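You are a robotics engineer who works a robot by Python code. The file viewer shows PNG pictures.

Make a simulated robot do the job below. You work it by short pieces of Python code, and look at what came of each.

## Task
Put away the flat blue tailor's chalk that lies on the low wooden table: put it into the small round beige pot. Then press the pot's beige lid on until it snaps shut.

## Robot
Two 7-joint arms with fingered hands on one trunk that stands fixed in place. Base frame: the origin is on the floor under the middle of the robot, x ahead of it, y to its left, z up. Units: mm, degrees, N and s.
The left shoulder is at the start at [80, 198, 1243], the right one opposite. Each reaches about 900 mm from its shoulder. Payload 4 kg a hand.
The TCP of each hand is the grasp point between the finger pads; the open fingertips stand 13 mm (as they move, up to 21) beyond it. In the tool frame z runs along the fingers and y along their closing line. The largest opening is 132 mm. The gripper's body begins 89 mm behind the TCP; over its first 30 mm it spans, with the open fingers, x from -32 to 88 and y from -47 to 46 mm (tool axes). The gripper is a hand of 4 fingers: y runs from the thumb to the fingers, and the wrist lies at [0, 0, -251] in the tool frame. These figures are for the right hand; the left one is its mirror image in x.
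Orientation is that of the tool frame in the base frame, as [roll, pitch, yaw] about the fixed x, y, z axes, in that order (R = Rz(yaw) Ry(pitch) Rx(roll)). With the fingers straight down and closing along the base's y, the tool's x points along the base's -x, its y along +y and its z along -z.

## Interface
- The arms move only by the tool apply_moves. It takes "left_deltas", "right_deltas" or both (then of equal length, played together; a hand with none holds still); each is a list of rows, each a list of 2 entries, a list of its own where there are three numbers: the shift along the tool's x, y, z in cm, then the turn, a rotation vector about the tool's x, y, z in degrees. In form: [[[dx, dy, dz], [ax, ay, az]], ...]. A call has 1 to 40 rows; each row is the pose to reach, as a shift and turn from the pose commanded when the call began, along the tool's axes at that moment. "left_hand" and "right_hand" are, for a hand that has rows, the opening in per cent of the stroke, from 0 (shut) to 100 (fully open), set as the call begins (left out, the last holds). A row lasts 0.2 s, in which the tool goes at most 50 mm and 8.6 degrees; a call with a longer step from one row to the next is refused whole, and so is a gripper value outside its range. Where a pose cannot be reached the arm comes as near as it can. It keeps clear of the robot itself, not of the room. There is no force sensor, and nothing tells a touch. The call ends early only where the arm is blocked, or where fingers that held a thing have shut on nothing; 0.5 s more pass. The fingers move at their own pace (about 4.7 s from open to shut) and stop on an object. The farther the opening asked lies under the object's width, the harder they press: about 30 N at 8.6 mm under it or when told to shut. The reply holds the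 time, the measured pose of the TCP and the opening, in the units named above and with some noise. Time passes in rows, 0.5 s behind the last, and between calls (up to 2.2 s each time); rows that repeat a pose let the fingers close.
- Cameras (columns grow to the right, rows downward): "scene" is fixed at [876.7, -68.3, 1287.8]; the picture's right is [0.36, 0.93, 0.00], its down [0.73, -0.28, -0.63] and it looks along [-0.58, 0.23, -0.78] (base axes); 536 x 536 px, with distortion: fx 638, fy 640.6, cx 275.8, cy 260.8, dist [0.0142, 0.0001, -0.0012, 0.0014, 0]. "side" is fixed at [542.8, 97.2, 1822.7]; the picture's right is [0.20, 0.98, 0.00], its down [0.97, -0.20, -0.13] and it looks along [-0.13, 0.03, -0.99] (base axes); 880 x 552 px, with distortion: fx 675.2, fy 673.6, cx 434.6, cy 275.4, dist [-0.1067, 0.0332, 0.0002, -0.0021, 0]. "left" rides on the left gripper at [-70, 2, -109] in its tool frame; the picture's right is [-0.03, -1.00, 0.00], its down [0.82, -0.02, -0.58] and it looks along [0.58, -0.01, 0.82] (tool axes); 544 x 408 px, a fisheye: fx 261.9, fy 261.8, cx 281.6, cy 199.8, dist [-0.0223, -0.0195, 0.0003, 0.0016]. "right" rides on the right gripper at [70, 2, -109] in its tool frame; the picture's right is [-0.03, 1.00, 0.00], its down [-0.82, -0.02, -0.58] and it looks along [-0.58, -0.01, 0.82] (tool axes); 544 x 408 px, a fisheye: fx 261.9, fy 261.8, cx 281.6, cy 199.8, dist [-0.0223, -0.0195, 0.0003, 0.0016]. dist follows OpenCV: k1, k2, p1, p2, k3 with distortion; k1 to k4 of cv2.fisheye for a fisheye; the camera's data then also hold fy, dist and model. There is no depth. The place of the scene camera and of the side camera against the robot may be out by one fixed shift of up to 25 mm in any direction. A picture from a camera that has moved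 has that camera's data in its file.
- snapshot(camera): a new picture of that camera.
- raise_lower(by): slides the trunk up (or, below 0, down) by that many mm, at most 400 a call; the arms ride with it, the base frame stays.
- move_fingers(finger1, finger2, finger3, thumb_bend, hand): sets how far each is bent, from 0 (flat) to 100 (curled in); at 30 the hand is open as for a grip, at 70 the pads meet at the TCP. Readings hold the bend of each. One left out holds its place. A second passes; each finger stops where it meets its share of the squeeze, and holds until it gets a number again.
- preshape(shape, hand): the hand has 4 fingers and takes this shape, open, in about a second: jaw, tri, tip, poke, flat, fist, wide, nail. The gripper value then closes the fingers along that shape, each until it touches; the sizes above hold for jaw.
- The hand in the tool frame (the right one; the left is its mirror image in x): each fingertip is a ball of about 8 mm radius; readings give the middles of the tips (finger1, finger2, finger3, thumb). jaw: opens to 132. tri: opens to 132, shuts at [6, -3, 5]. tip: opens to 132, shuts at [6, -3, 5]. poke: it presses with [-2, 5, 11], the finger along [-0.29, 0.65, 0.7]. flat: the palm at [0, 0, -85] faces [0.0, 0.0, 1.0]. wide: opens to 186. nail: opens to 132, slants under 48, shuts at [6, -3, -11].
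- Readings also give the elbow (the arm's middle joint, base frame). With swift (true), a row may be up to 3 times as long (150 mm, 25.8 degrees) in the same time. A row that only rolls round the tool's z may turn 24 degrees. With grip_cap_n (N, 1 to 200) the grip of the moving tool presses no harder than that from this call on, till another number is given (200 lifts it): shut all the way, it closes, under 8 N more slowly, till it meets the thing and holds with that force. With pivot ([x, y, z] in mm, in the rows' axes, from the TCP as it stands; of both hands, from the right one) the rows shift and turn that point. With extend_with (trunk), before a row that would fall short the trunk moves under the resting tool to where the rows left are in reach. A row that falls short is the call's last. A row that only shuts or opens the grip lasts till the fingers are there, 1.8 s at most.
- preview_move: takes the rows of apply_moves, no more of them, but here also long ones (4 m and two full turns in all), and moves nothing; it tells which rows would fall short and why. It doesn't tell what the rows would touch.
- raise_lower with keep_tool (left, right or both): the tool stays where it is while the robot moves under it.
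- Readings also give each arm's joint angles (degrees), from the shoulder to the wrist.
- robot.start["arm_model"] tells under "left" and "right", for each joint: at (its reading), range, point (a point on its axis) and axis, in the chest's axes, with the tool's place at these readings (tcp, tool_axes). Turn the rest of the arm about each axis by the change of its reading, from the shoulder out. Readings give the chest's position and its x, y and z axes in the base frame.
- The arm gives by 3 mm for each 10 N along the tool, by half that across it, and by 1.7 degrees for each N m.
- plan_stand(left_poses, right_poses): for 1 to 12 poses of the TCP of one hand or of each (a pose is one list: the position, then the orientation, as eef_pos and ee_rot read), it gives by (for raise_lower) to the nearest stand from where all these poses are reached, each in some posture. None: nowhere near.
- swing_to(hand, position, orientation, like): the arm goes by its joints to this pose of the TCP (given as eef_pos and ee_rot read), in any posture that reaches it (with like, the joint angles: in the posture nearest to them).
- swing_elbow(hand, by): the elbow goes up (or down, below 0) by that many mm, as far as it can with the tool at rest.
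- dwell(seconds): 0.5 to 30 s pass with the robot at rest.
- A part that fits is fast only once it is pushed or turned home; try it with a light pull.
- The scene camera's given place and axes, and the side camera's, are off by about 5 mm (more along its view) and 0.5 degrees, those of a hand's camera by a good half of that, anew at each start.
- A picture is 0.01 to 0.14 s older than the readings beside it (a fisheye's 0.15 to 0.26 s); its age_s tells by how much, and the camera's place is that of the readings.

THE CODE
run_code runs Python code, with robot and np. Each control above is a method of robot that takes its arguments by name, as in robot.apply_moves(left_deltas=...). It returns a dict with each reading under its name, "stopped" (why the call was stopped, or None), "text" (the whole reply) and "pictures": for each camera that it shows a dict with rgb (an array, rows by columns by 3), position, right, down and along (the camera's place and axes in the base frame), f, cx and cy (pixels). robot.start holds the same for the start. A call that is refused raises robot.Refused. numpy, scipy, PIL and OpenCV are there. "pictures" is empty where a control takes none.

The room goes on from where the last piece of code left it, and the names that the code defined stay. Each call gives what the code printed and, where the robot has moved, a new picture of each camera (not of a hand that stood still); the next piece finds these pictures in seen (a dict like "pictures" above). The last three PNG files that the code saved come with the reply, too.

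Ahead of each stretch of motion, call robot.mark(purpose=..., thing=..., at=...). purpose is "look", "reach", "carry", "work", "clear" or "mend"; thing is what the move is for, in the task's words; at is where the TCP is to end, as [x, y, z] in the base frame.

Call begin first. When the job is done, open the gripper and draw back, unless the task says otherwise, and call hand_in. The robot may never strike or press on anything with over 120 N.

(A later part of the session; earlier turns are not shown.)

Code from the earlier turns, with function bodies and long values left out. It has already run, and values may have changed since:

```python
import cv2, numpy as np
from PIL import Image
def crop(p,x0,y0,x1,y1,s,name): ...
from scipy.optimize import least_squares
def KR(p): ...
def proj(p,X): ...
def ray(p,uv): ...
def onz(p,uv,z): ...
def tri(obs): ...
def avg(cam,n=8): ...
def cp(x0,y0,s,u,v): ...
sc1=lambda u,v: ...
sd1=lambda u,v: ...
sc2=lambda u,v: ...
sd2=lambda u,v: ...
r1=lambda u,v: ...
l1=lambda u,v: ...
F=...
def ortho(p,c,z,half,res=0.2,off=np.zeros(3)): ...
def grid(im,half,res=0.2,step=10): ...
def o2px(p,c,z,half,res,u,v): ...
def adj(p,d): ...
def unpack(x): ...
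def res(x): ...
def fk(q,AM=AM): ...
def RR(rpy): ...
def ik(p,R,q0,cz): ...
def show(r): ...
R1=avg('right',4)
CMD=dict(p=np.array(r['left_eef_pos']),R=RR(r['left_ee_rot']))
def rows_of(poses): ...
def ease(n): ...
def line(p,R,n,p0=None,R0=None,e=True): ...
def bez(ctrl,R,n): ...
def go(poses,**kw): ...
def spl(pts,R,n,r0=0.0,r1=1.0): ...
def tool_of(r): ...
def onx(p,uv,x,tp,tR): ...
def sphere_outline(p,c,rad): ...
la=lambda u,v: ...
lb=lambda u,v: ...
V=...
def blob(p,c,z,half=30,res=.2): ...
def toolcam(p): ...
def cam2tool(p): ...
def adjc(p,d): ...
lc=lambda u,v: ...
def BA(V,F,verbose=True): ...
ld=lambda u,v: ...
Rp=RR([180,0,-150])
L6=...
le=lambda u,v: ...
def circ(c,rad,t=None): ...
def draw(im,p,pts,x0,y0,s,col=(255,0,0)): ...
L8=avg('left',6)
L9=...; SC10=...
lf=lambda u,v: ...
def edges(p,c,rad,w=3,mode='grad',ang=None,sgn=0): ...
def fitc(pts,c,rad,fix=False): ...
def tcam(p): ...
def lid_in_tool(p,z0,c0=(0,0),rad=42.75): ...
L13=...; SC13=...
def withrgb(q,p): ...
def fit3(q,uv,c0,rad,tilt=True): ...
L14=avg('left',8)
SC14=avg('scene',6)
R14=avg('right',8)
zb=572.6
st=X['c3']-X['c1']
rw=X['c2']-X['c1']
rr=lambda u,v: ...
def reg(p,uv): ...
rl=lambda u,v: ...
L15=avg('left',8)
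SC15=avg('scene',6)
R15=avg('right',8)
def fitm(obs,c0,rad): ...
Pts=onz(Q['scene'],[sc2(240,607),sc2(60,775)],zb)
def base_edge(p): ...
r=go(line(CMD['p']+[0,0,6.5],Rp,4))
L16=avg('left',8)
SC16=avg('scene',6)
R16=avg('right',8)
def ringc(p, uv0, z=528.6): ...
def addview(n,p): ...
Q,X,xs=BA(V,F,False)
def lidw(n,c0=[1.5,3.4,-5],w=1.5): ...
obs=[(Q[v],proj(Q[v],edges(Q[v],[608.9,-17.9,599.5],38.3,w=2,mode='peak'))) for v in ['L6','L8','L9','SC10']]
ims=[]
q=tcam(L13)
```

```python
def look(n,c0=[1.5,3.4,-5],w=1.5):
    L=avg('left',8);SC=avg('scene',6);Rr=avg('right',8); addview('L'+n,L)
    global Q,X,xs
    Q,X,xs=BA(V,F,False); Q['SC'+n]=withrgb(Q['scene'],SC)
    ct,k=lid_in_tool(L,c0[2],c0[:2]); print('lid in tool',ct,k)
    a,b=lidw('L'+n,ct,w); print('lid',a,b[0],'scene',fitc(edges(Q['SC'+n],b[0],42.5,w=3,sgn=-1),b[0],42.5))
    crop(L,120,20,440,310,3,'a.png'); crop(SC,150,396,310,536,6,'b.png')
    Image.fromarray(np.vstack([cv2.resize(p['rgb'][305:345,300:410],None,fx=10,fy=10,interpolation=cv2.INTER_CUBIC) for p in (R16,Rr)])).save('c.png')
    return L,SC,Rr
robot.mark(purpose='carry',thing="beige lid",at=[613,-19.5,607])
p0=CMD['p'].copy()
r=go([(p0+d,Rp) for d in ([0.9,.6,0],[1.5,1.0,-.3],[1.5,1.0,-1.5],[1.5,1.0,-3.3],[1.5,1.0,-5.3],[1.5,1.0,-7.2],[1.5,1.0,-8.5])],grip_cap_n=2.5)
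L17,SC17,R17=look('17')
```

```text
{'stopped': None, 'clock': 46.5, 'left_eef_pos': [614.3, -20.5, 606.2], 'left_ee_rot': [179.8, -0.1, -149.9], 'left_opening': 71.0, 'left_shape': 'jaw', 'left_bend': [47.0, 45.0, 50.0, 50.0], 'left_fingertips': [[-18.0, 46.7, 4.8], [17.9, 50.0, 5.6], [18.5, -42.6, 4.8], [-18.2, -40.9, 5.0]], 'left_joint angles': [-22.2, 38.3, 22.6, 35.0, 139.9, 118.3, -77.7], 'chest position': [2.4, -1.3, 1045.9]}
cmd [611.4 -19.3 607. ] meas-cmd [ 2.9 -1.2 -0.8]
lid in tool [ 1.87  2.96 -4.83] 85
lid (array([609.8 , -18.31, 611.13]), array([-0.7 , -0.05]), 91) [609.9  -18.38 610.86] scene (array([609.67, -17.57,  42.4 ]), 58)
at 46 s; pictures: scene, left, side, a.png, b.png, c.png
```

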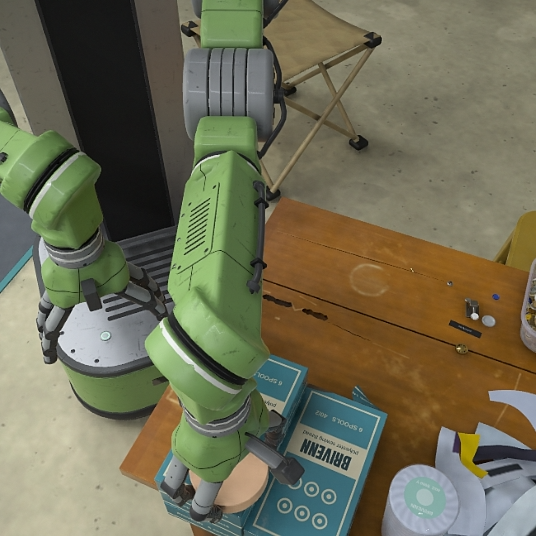

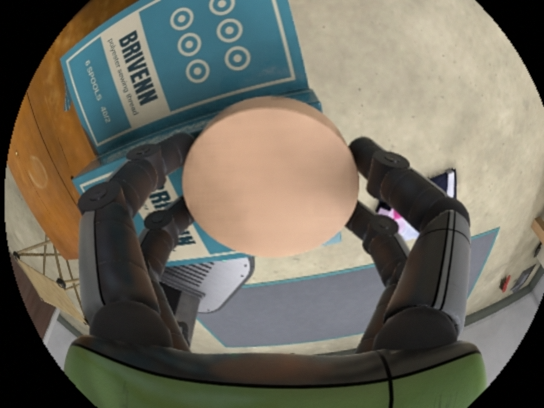

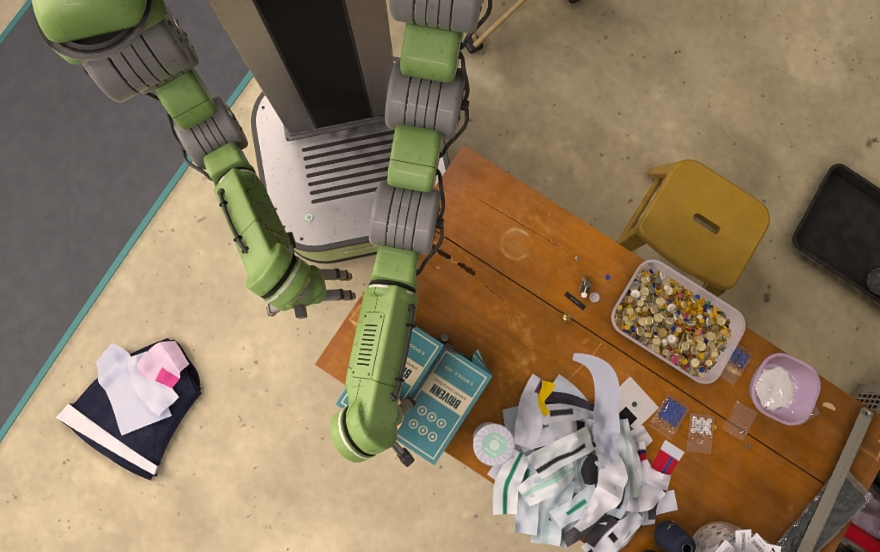

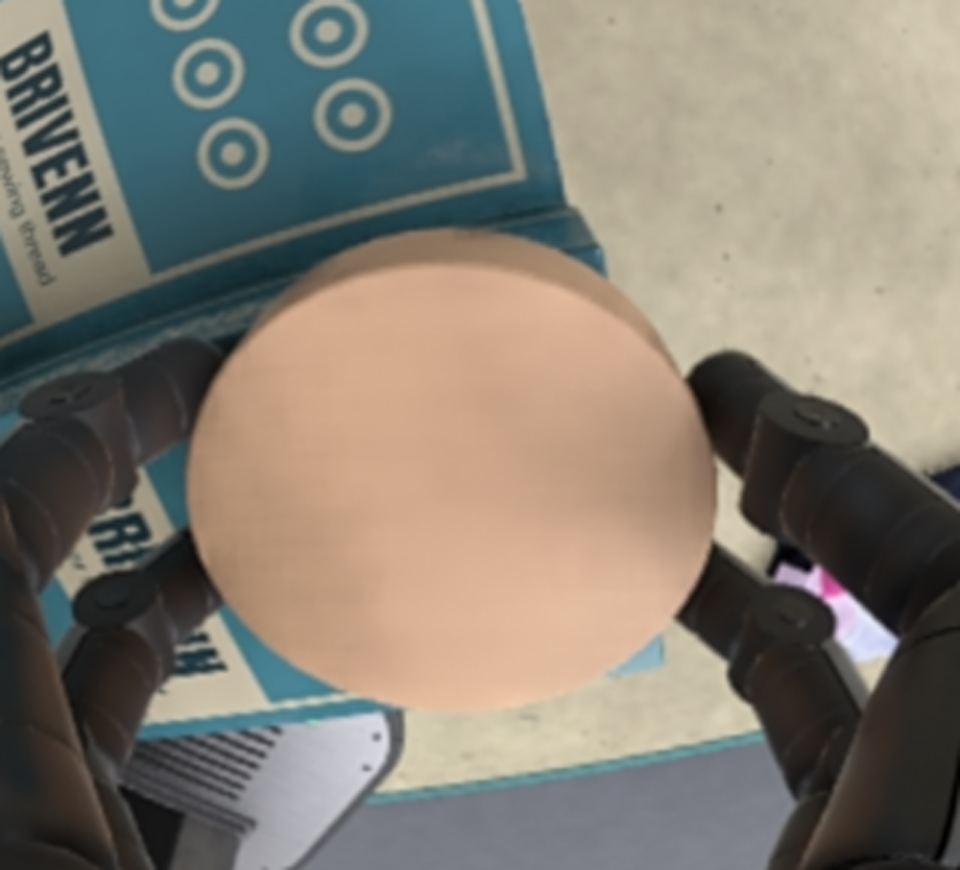

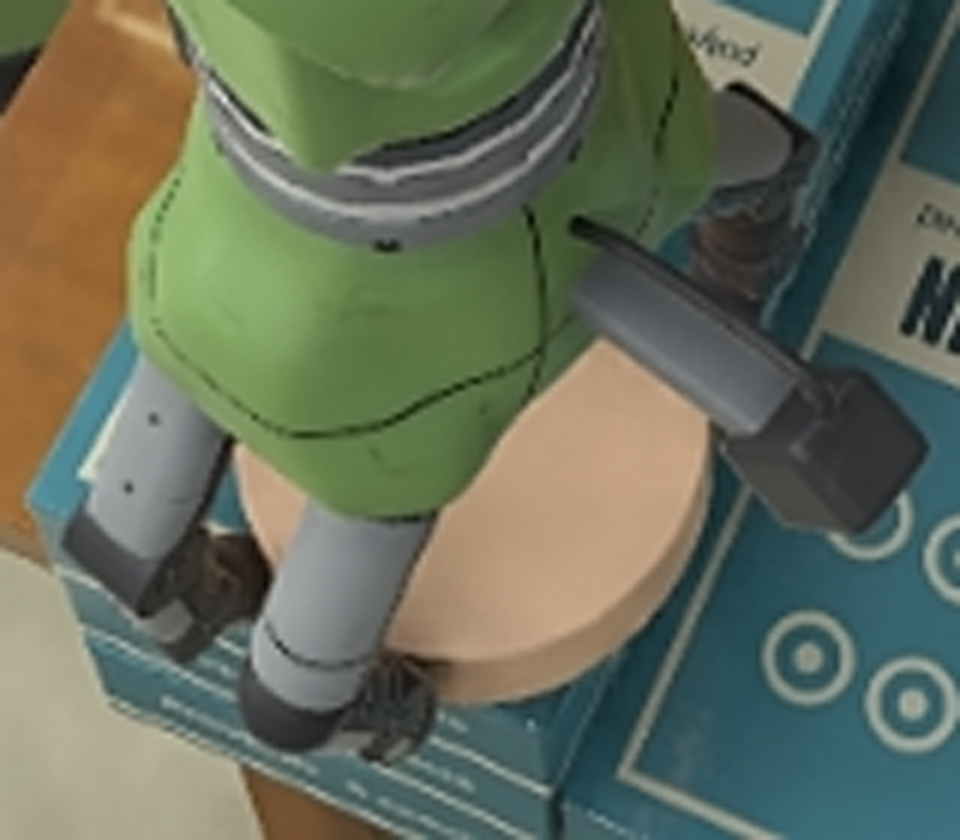

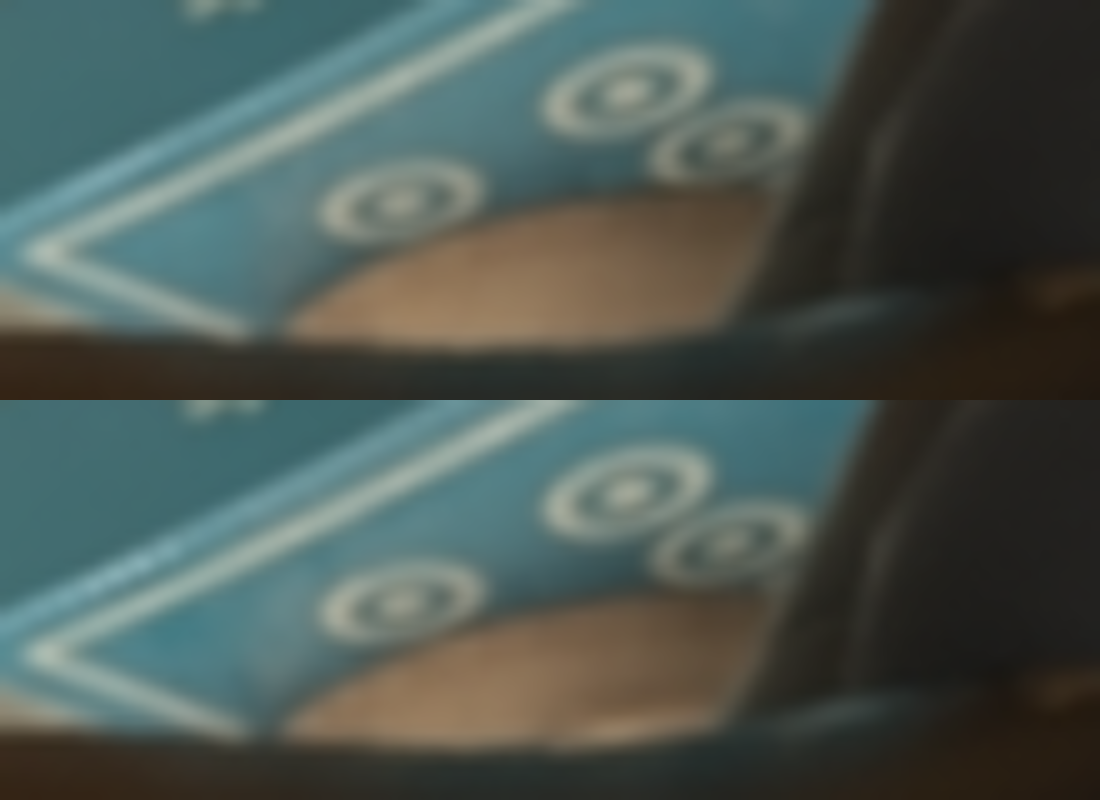

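```python
robot.mark(purpose='carry',thing="beige lid",at=[613,-19.5,598])
r=go(line(CMD['p']+[0,0.3,-8.5],Rp,5))
L18,SC18,R18=look('18')
```

```text
{'stopped': None, 'clock': 47.8, 'left_eef_pos': [614.1, -18.5, 597.1], 'left_ee_rot': [179.8, -0.1, -149.9], 'left_opening': 71.0, 'left_shape': 'jaw', 'left_bend': [47.0, 45.0, 50.0, 50.0], 'left_fingertips': [[-18.0, 46.7, 4.8], [17.9, 50.0, 5.6], [18.5, -42.6, 4.8], [-18.2, -40.9, 5.0]], 'left_joint angles': [-22.2, 38.6, 21.3, 34.9, 140.9, 116.6, -76.8], 'chest position': [2.2, -1.3, 1045.9]}
cmd [611.4 -19.  598.5] meas-cmd [ 2.7  0.5 -1.4]
lid in tool [ 1.77  3.   -5.  ] 95
lid (array([609.74, -17.29, 602.74]), array([-0.7 ,  0.05]), 95) [609.83 -17.39 602.48] scene (array([609.55, -17.12,  42.5 ]), 50)
at 48 s; pictures: scene, left, side, a.png, b.png, c.png
```

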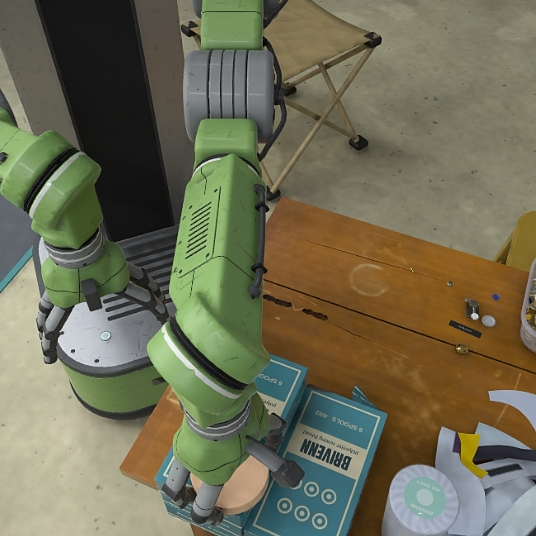

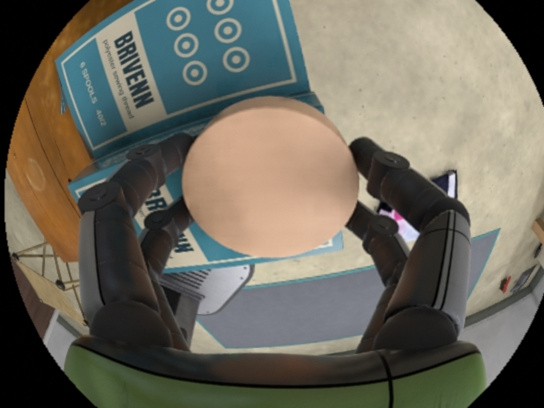

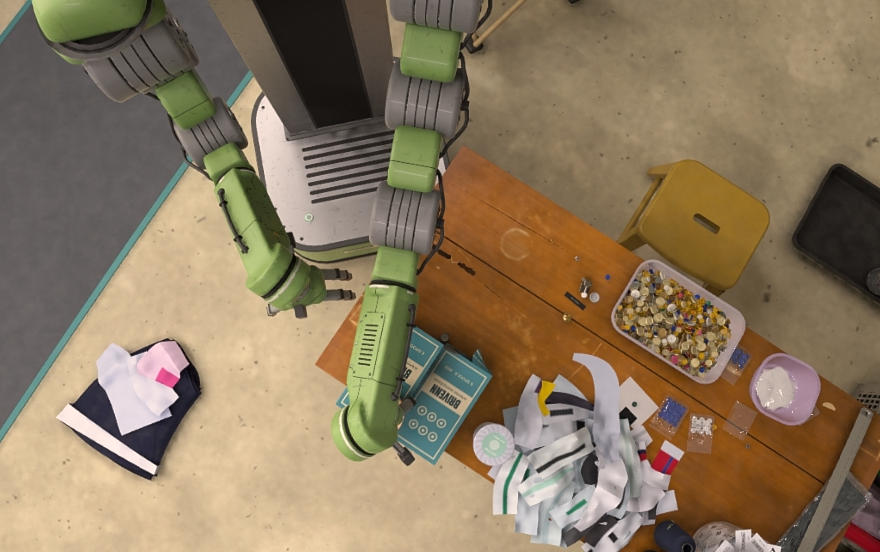

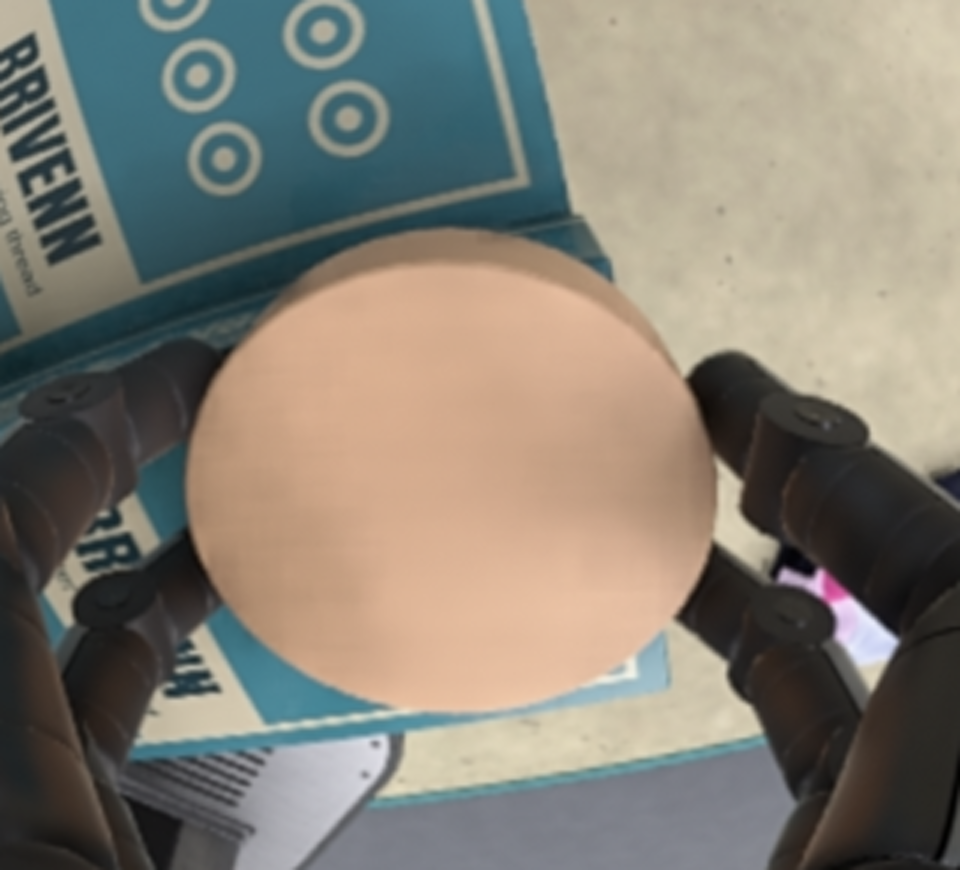

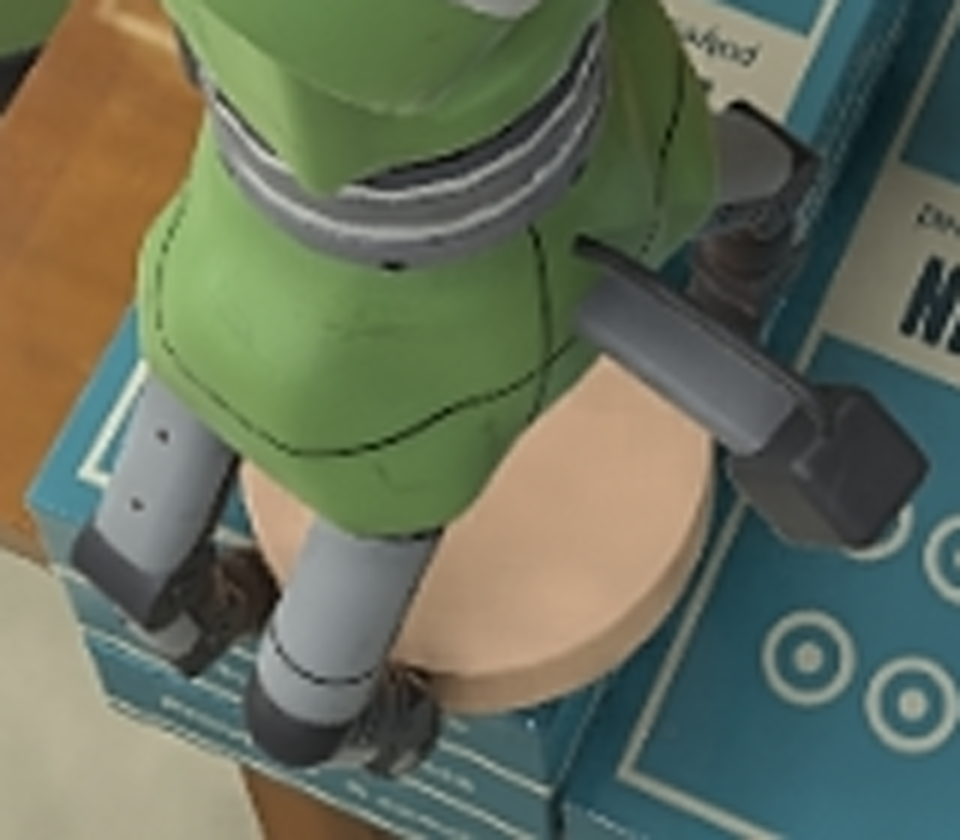

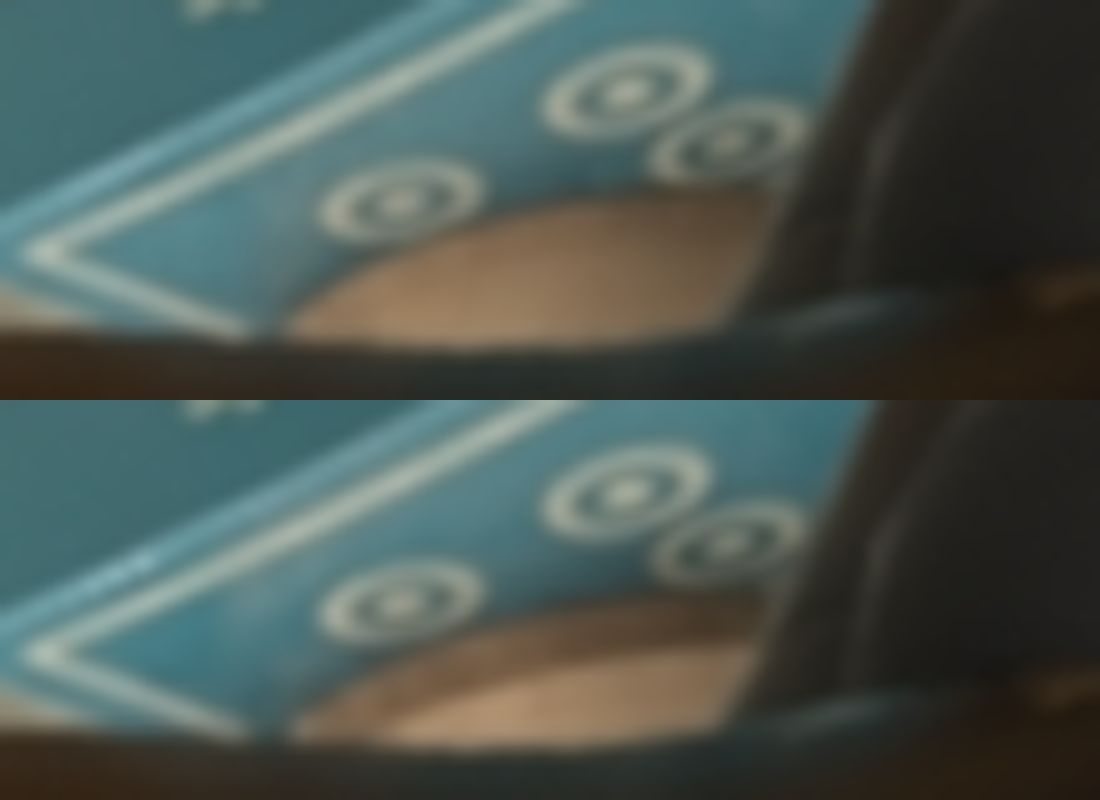

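```python
P18=CMD['p'].copy()      # commanded pose with the lid top at tool z -5
ctr=P18+Rp@np.array([1.8,3.0,0])
robot.mark(purpose='clear',thing="beige lid",at=[610,-17,627])
r=go([(P18,Rp)],left_hand=72,grip_cap_n=2.5)
r=go(line(ctr+[0,0,30],Rp,4))
L19,SC19,R19=look('19',[0,0,25])
```

```text
{'stopped': None, 'clock': 49.3, 'left_eef_pos': [613.5, -19.7, 595.5], 'left_ee_rot': [179.8, -0.1, -149.9], 'left_opening': 95.4, 'left_shape': 'jaw', 'left_bend': [41.0, 40.0, 41.0, 41.0], 'left_fingertips': [[-17.2, 55.8, 4.4], [17.6, 56.7, 5.6], [18.0, -55.2, 4.8], [-17.7, -55.1, 5.1]], 'left_joint angles': [-22.2, 38.6, 21.3, 34.9, 140.9, 116.5, -76.7], 'chest position': [2.4, -1.3, 1045.9]}
cmd [611.4 -19.  598.5] meas-cmd [ 2.1 -0.7 -3. ]
{'stopped': None, 'clock': 50.3, 'left_eef_pos': [610.2, -18.1, 626.1], 'left_ee_rot': [179.9, 0.0, -149.9], 'left_opening': 95.6, 'left_shape': 'jaw', 'left_bend': [41.0, 41.0, 41.0, 41.0], 'left_fingertips': [[-17.2, 55.8, 4.4], [17.3, 56.0, 6.0], [18.0, -55.2, 4.8], [-17.7, -55.1, 5.1]], 'left_joint angles': [-22.2, 35.7, 27.3, 36.3, 136.9, 123.5, -80.8], 'chest position': [2.3, -1.3, 1045.9]}
cmd [608.4 -17.3 628.5] meas-cmd [ 1.8 -0.8 -2.4]
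lid in tool [ 0.87  0.31 20.77] 99
lid (array([609.78, -17.65, 604.73]), array([-0.32,  0.02]), 91) [609.8  -17.69 604.58] scene (array([610.22, -17.07,  42.31]), 57)
at 50 s; pictures: scene, left, side, a.png, b.png, c.png
```

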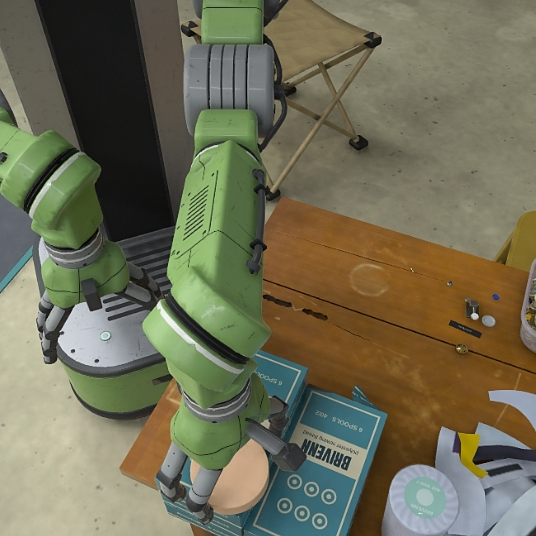

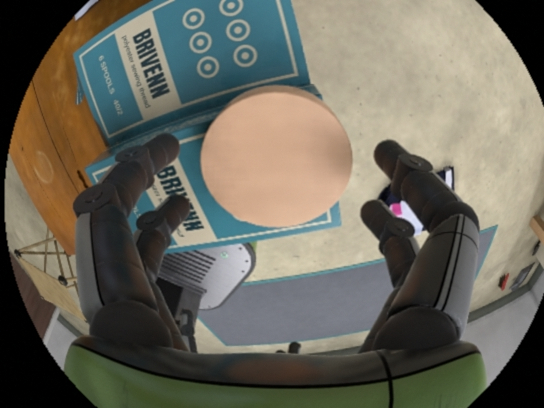

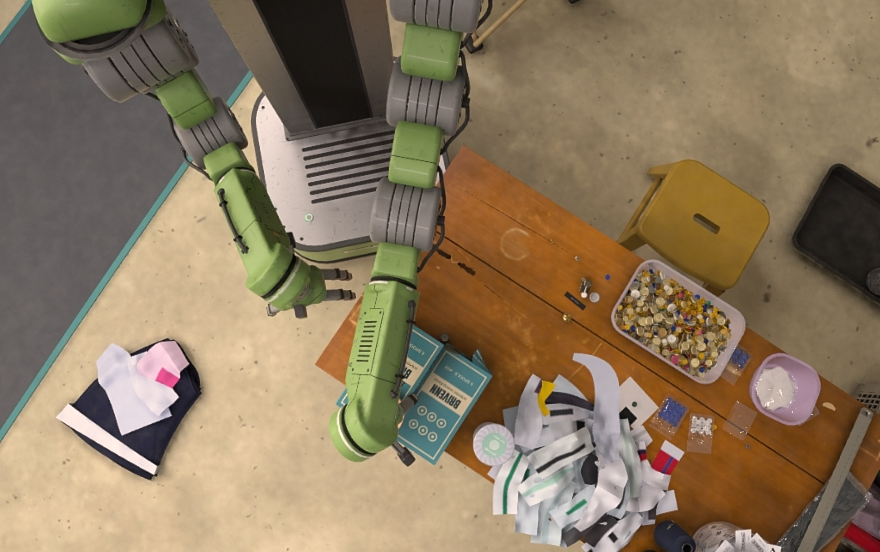

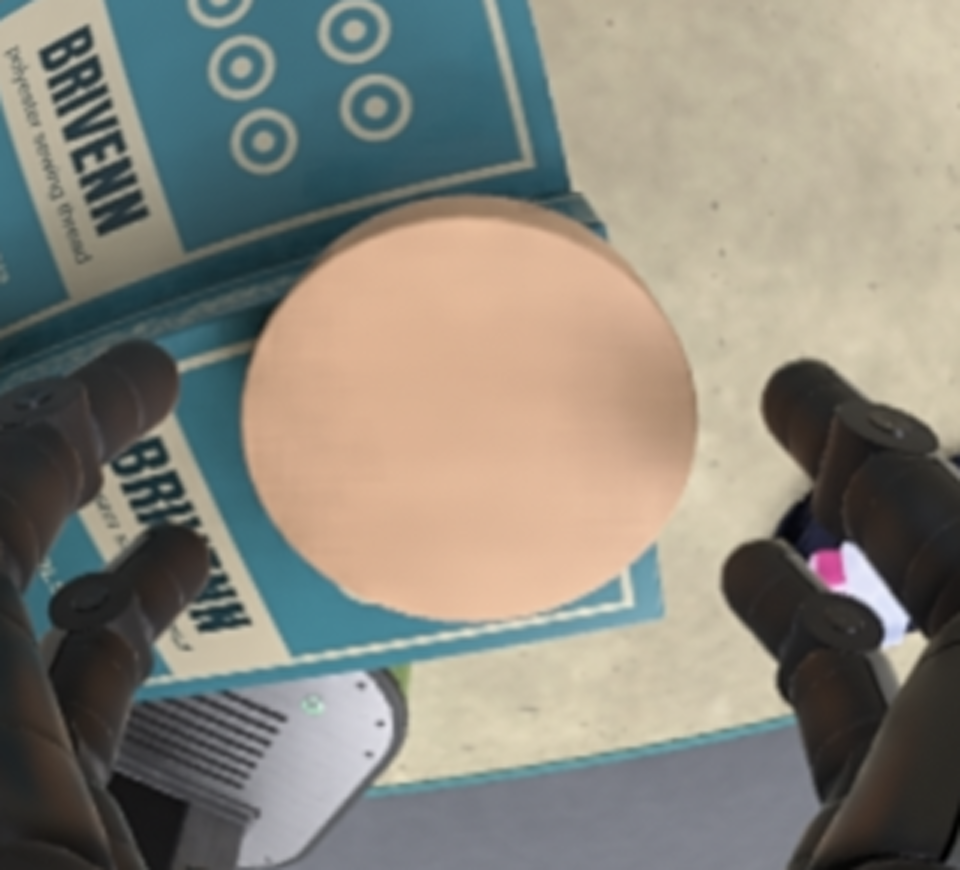

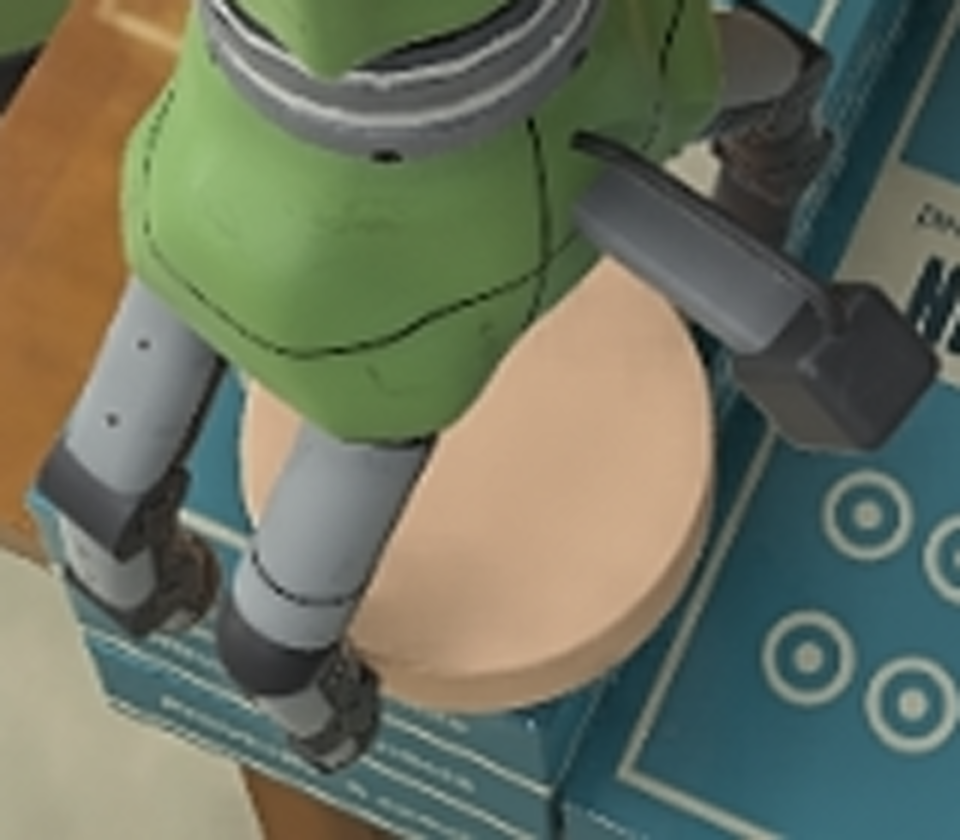

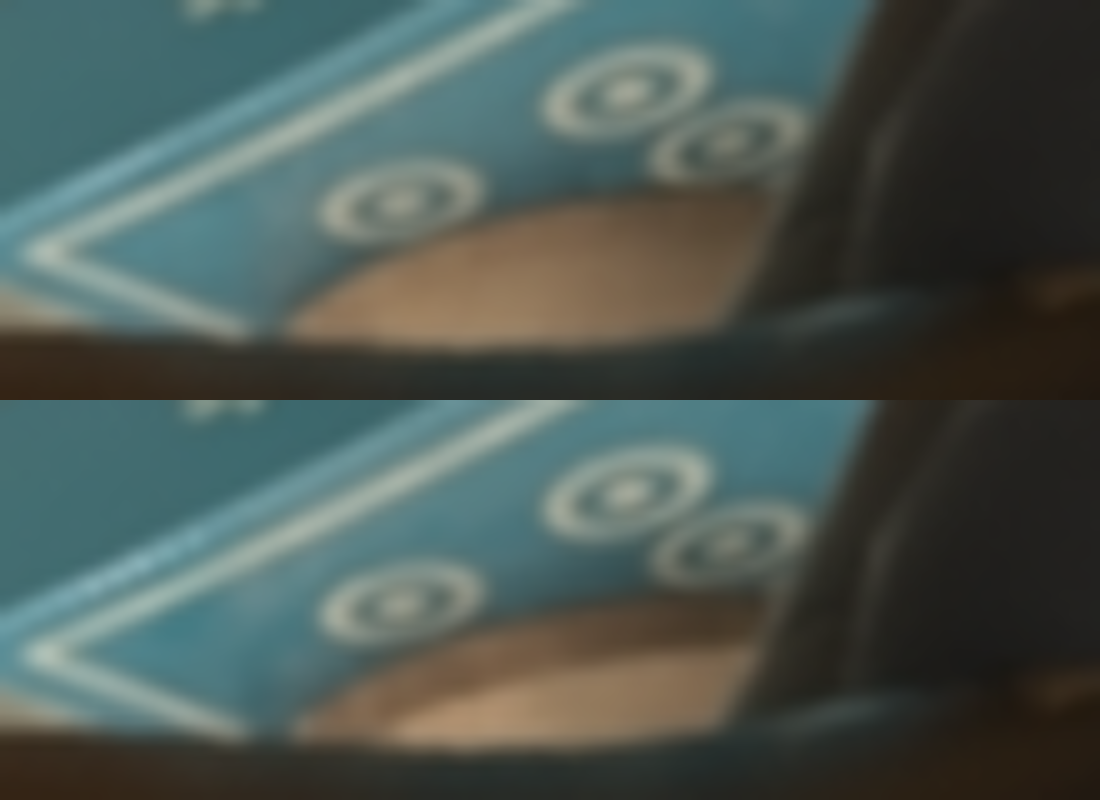

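```python
P19=CMD['p'].copy()+Rp@np.array([0.9,0.3,0])
robot.mark(purpose='work',thing="beige lid",at=[609.7,-17.5,611])
r=go(line(P19+[0,0,-2],Rp,14,e=False),left_hand=0,grip_cap_n=200)
r=go(line(P19+[0,0,-25],Rp,9))
L20,SC20,R20=look('20',[0,0,10])
Image.fromarray(np.vstack([cv2.resize(p['rgb'][305:345,300:410],None,fx=10,fy=10,interpolation=cv2.INTER_CUBIC) for p in (R19,R20)])).save('c.png')
```

```text
{'stopped': None, 'clock': 57.2, 'left_eef_pos': [610.2, -17.9, 625.9], 'left_ee_rot': [179.8, -0.1, -149.9], 'left_opening': 0.7, 'left_shape': 'jaw', 'left_bend': [71.0, 71.0, 71.0, 69.0], 'left_fingertips': [[-17.7, 5.2, 4.5], [18.3, 5.9, 5.5], [18.0, -6.0, 4.3], [-18.2, -7.9, 3.9]], 'left_joint angles': [-22.2, 35.9, 27.2, 36.2, 137.0, 123.4, -80.7], 'chest position': [2.4, -1.3, 1045.9]}
cmd [607.5 -17.5 626.5] meas-cmd [ 2.7 -0.4 -0.6]
{'stopped': None, 'clock': 59.4, 'left_eef_pos': [612.5, -19.9, 615.6], 'left_ee_rot': [-179.7, 0.4, -150.1], 'left_opening': 0.8, 'left_shape': 'jaw', 'left_bend': [72.0, 72.0, 72.0, 70.0], 'left_fingertips': [[-17.9, 4.4, 3.3], [18.3, 4.7, 2.9], [17.7, -4.4, 3.3], [-18.6, -6.0, 4.2]], 'left_joint angles': [-22.2, 37.2, 24.2, 36.1, 139.4, 119.5, -78.5], 'chest position': [0.0, -1.6, 1046.0]}
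cmd [607.5 -17.5 603.5] meas-cmd [ 5.  -2.4 12.1]
lid in tool [-4.76  0.21  7.7 ] 37
lid (array([616.68, -17.28, 608.04]), array([-0.17, -0.4 ]), 41) [616.52 -17.22 607.72] scene (array([619.33, -17.87,  42.01]), 48)
at 59 s; pictures: scene, left, side, a.png, b.png, c.png
```

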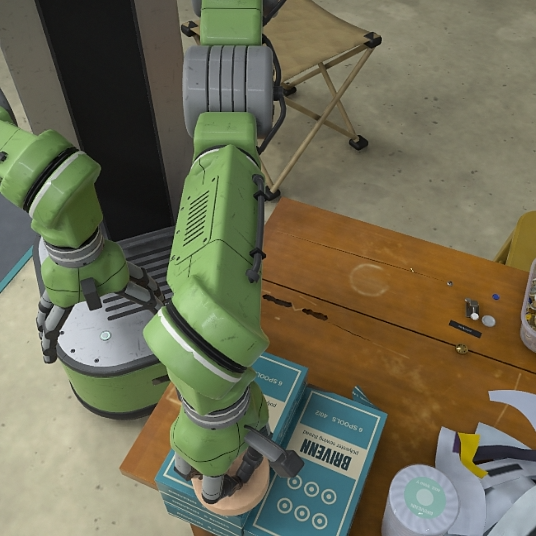

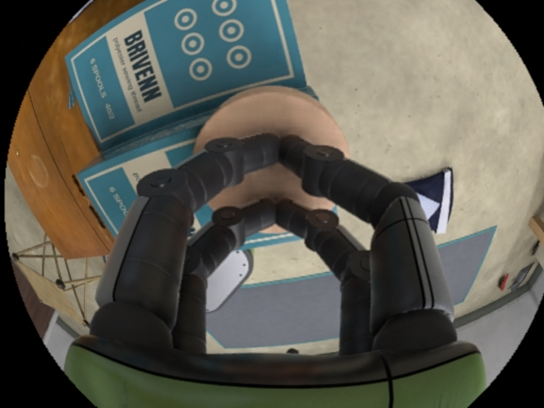

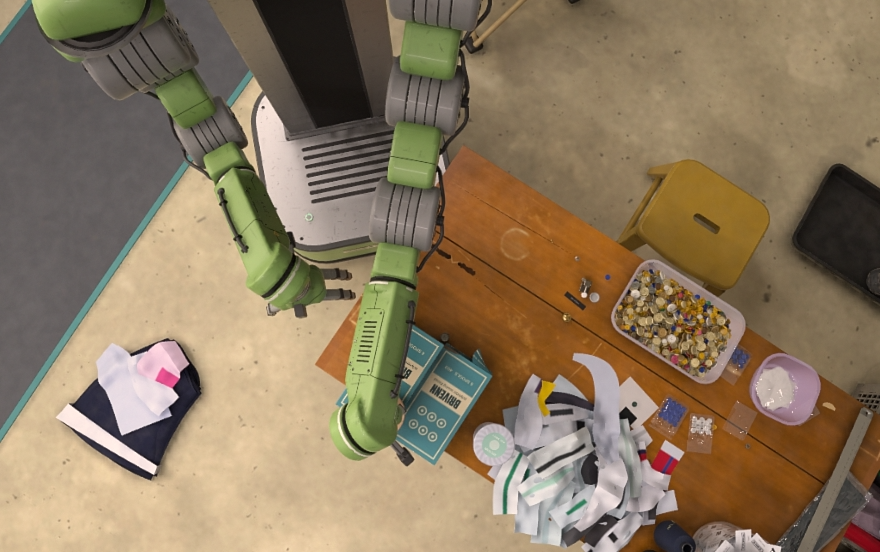

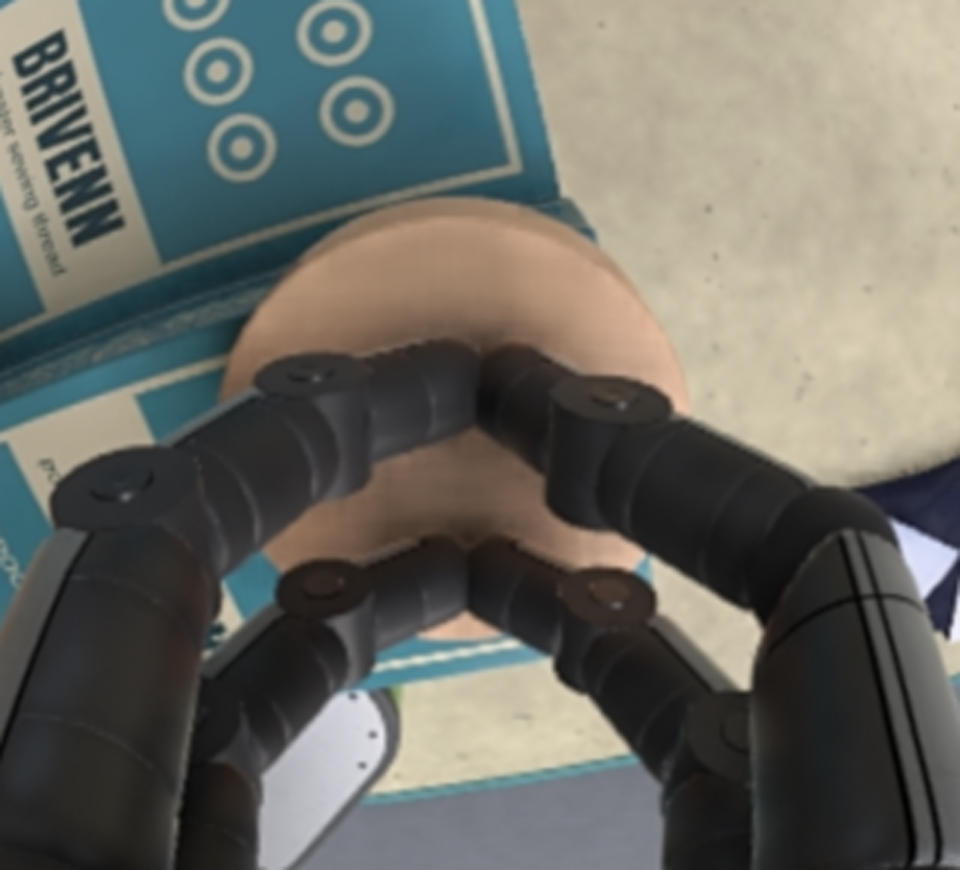

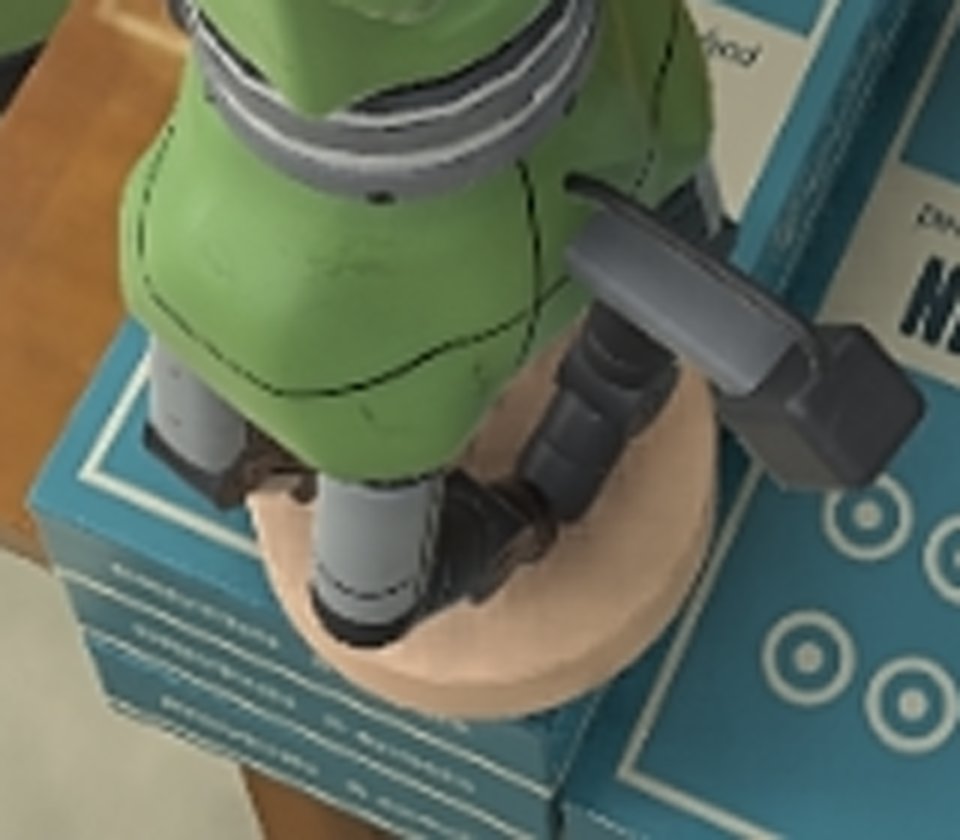

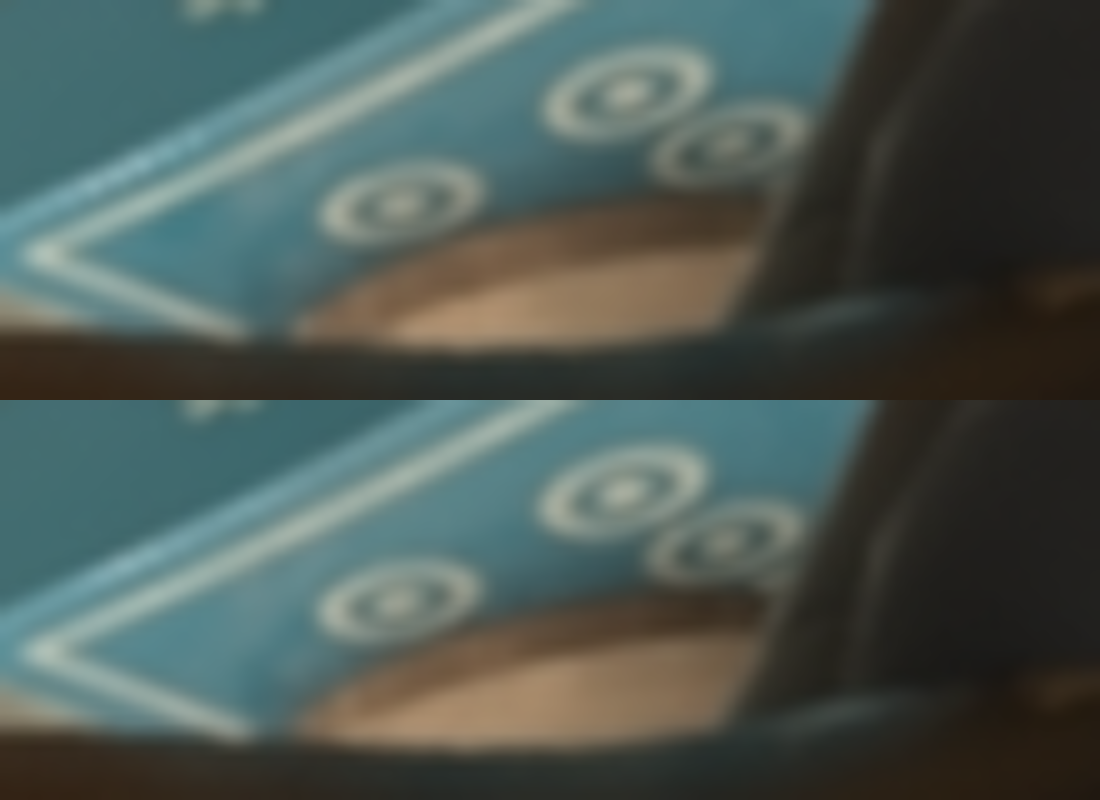

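```python
robot.mark(purpose='clear',thing="beige lid",at=[609.7,-17.5,624])
r=go(line(P19+[0,0,-1],Rp,5))
robot.mark(purpose='reach',thing="beige lid",at=[609.7,-17.5,597])
r=go(line(P19+[0,0,-2],Rp,9,e=False),left_hand=72)
L21,SC21,R21=look('21',[0,0,22])
Image.fromarray(np.vstack([cv2.resize(p['rgb'][305:345,300:410],None,fx=10,fy=10,interpolation=cv2.INTER_CUBIC) for p in (R19,R20,R21)])).save('c.png')
```

```text
{'stopped': None, 'clock': 60.6, 'left_eef_pos': [609.2, -17.3, 625.4], 'left_ee_rot': [179.8, 0.0, -149.9], 'left_opening': 0.2, 'left_shape': 'jaw', 'left_bend': [72.0, 72.0, 72.0, 70.0], 'left_fingertips': [[-17.9, 4.4, 3.3], [18.3, 4.7, 2.9], [17.7, -4.4, 3.3], [-18.3, -5.0, 3.5]], 'left_joint angles': [-22.2, 35.7, 27.2, 36.4, 136.9, 123.5, -80.7], 'chest position': [2.2, -1.1, 1044.8]}
cmd [607.5 -17.5 627.5] meas-cmd [ 1.7  0.2 -2.1]
{'stopped': None, 'clock': 63.2, 'left_eef_pos': [609.3, -17.4, 625.7], 'left_ee_rot': [179.7, -0.1, -149.9], 'left_opening': 96.5, 'left_shape': 'jaw', 'left_bend': [41.0, 41.0, 41.0, 41.0], 'left_fingertips': [[-18.0, 56.5, 6.5], [17.8, 55.5, 5.3], [18.2, -55.6, 5.3], [-18.0, -55.5, 4.8]], 'left_joint angles': [-22.2, 35.8, 27.2, 36.3, 136.9, 123.5, -80.7], 'chest position': [2.3, -1.0, 1044.9]}
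cmd [607.5 -17.5 626.5] meas-cmd [ 1.8  0.1 -0.8]
lid in tool [-0.88  1.73 24.2 ] 106
lid (array([609.21, -15.56, 601.18]), array([-0.93, -0.12]), 102) [609.1  -15.65 600.63] scene (array([608.88, -15.02,  42.36]), 57)
at 63 s; pictures: scene, left, side, a.png, b.png, c.png
```

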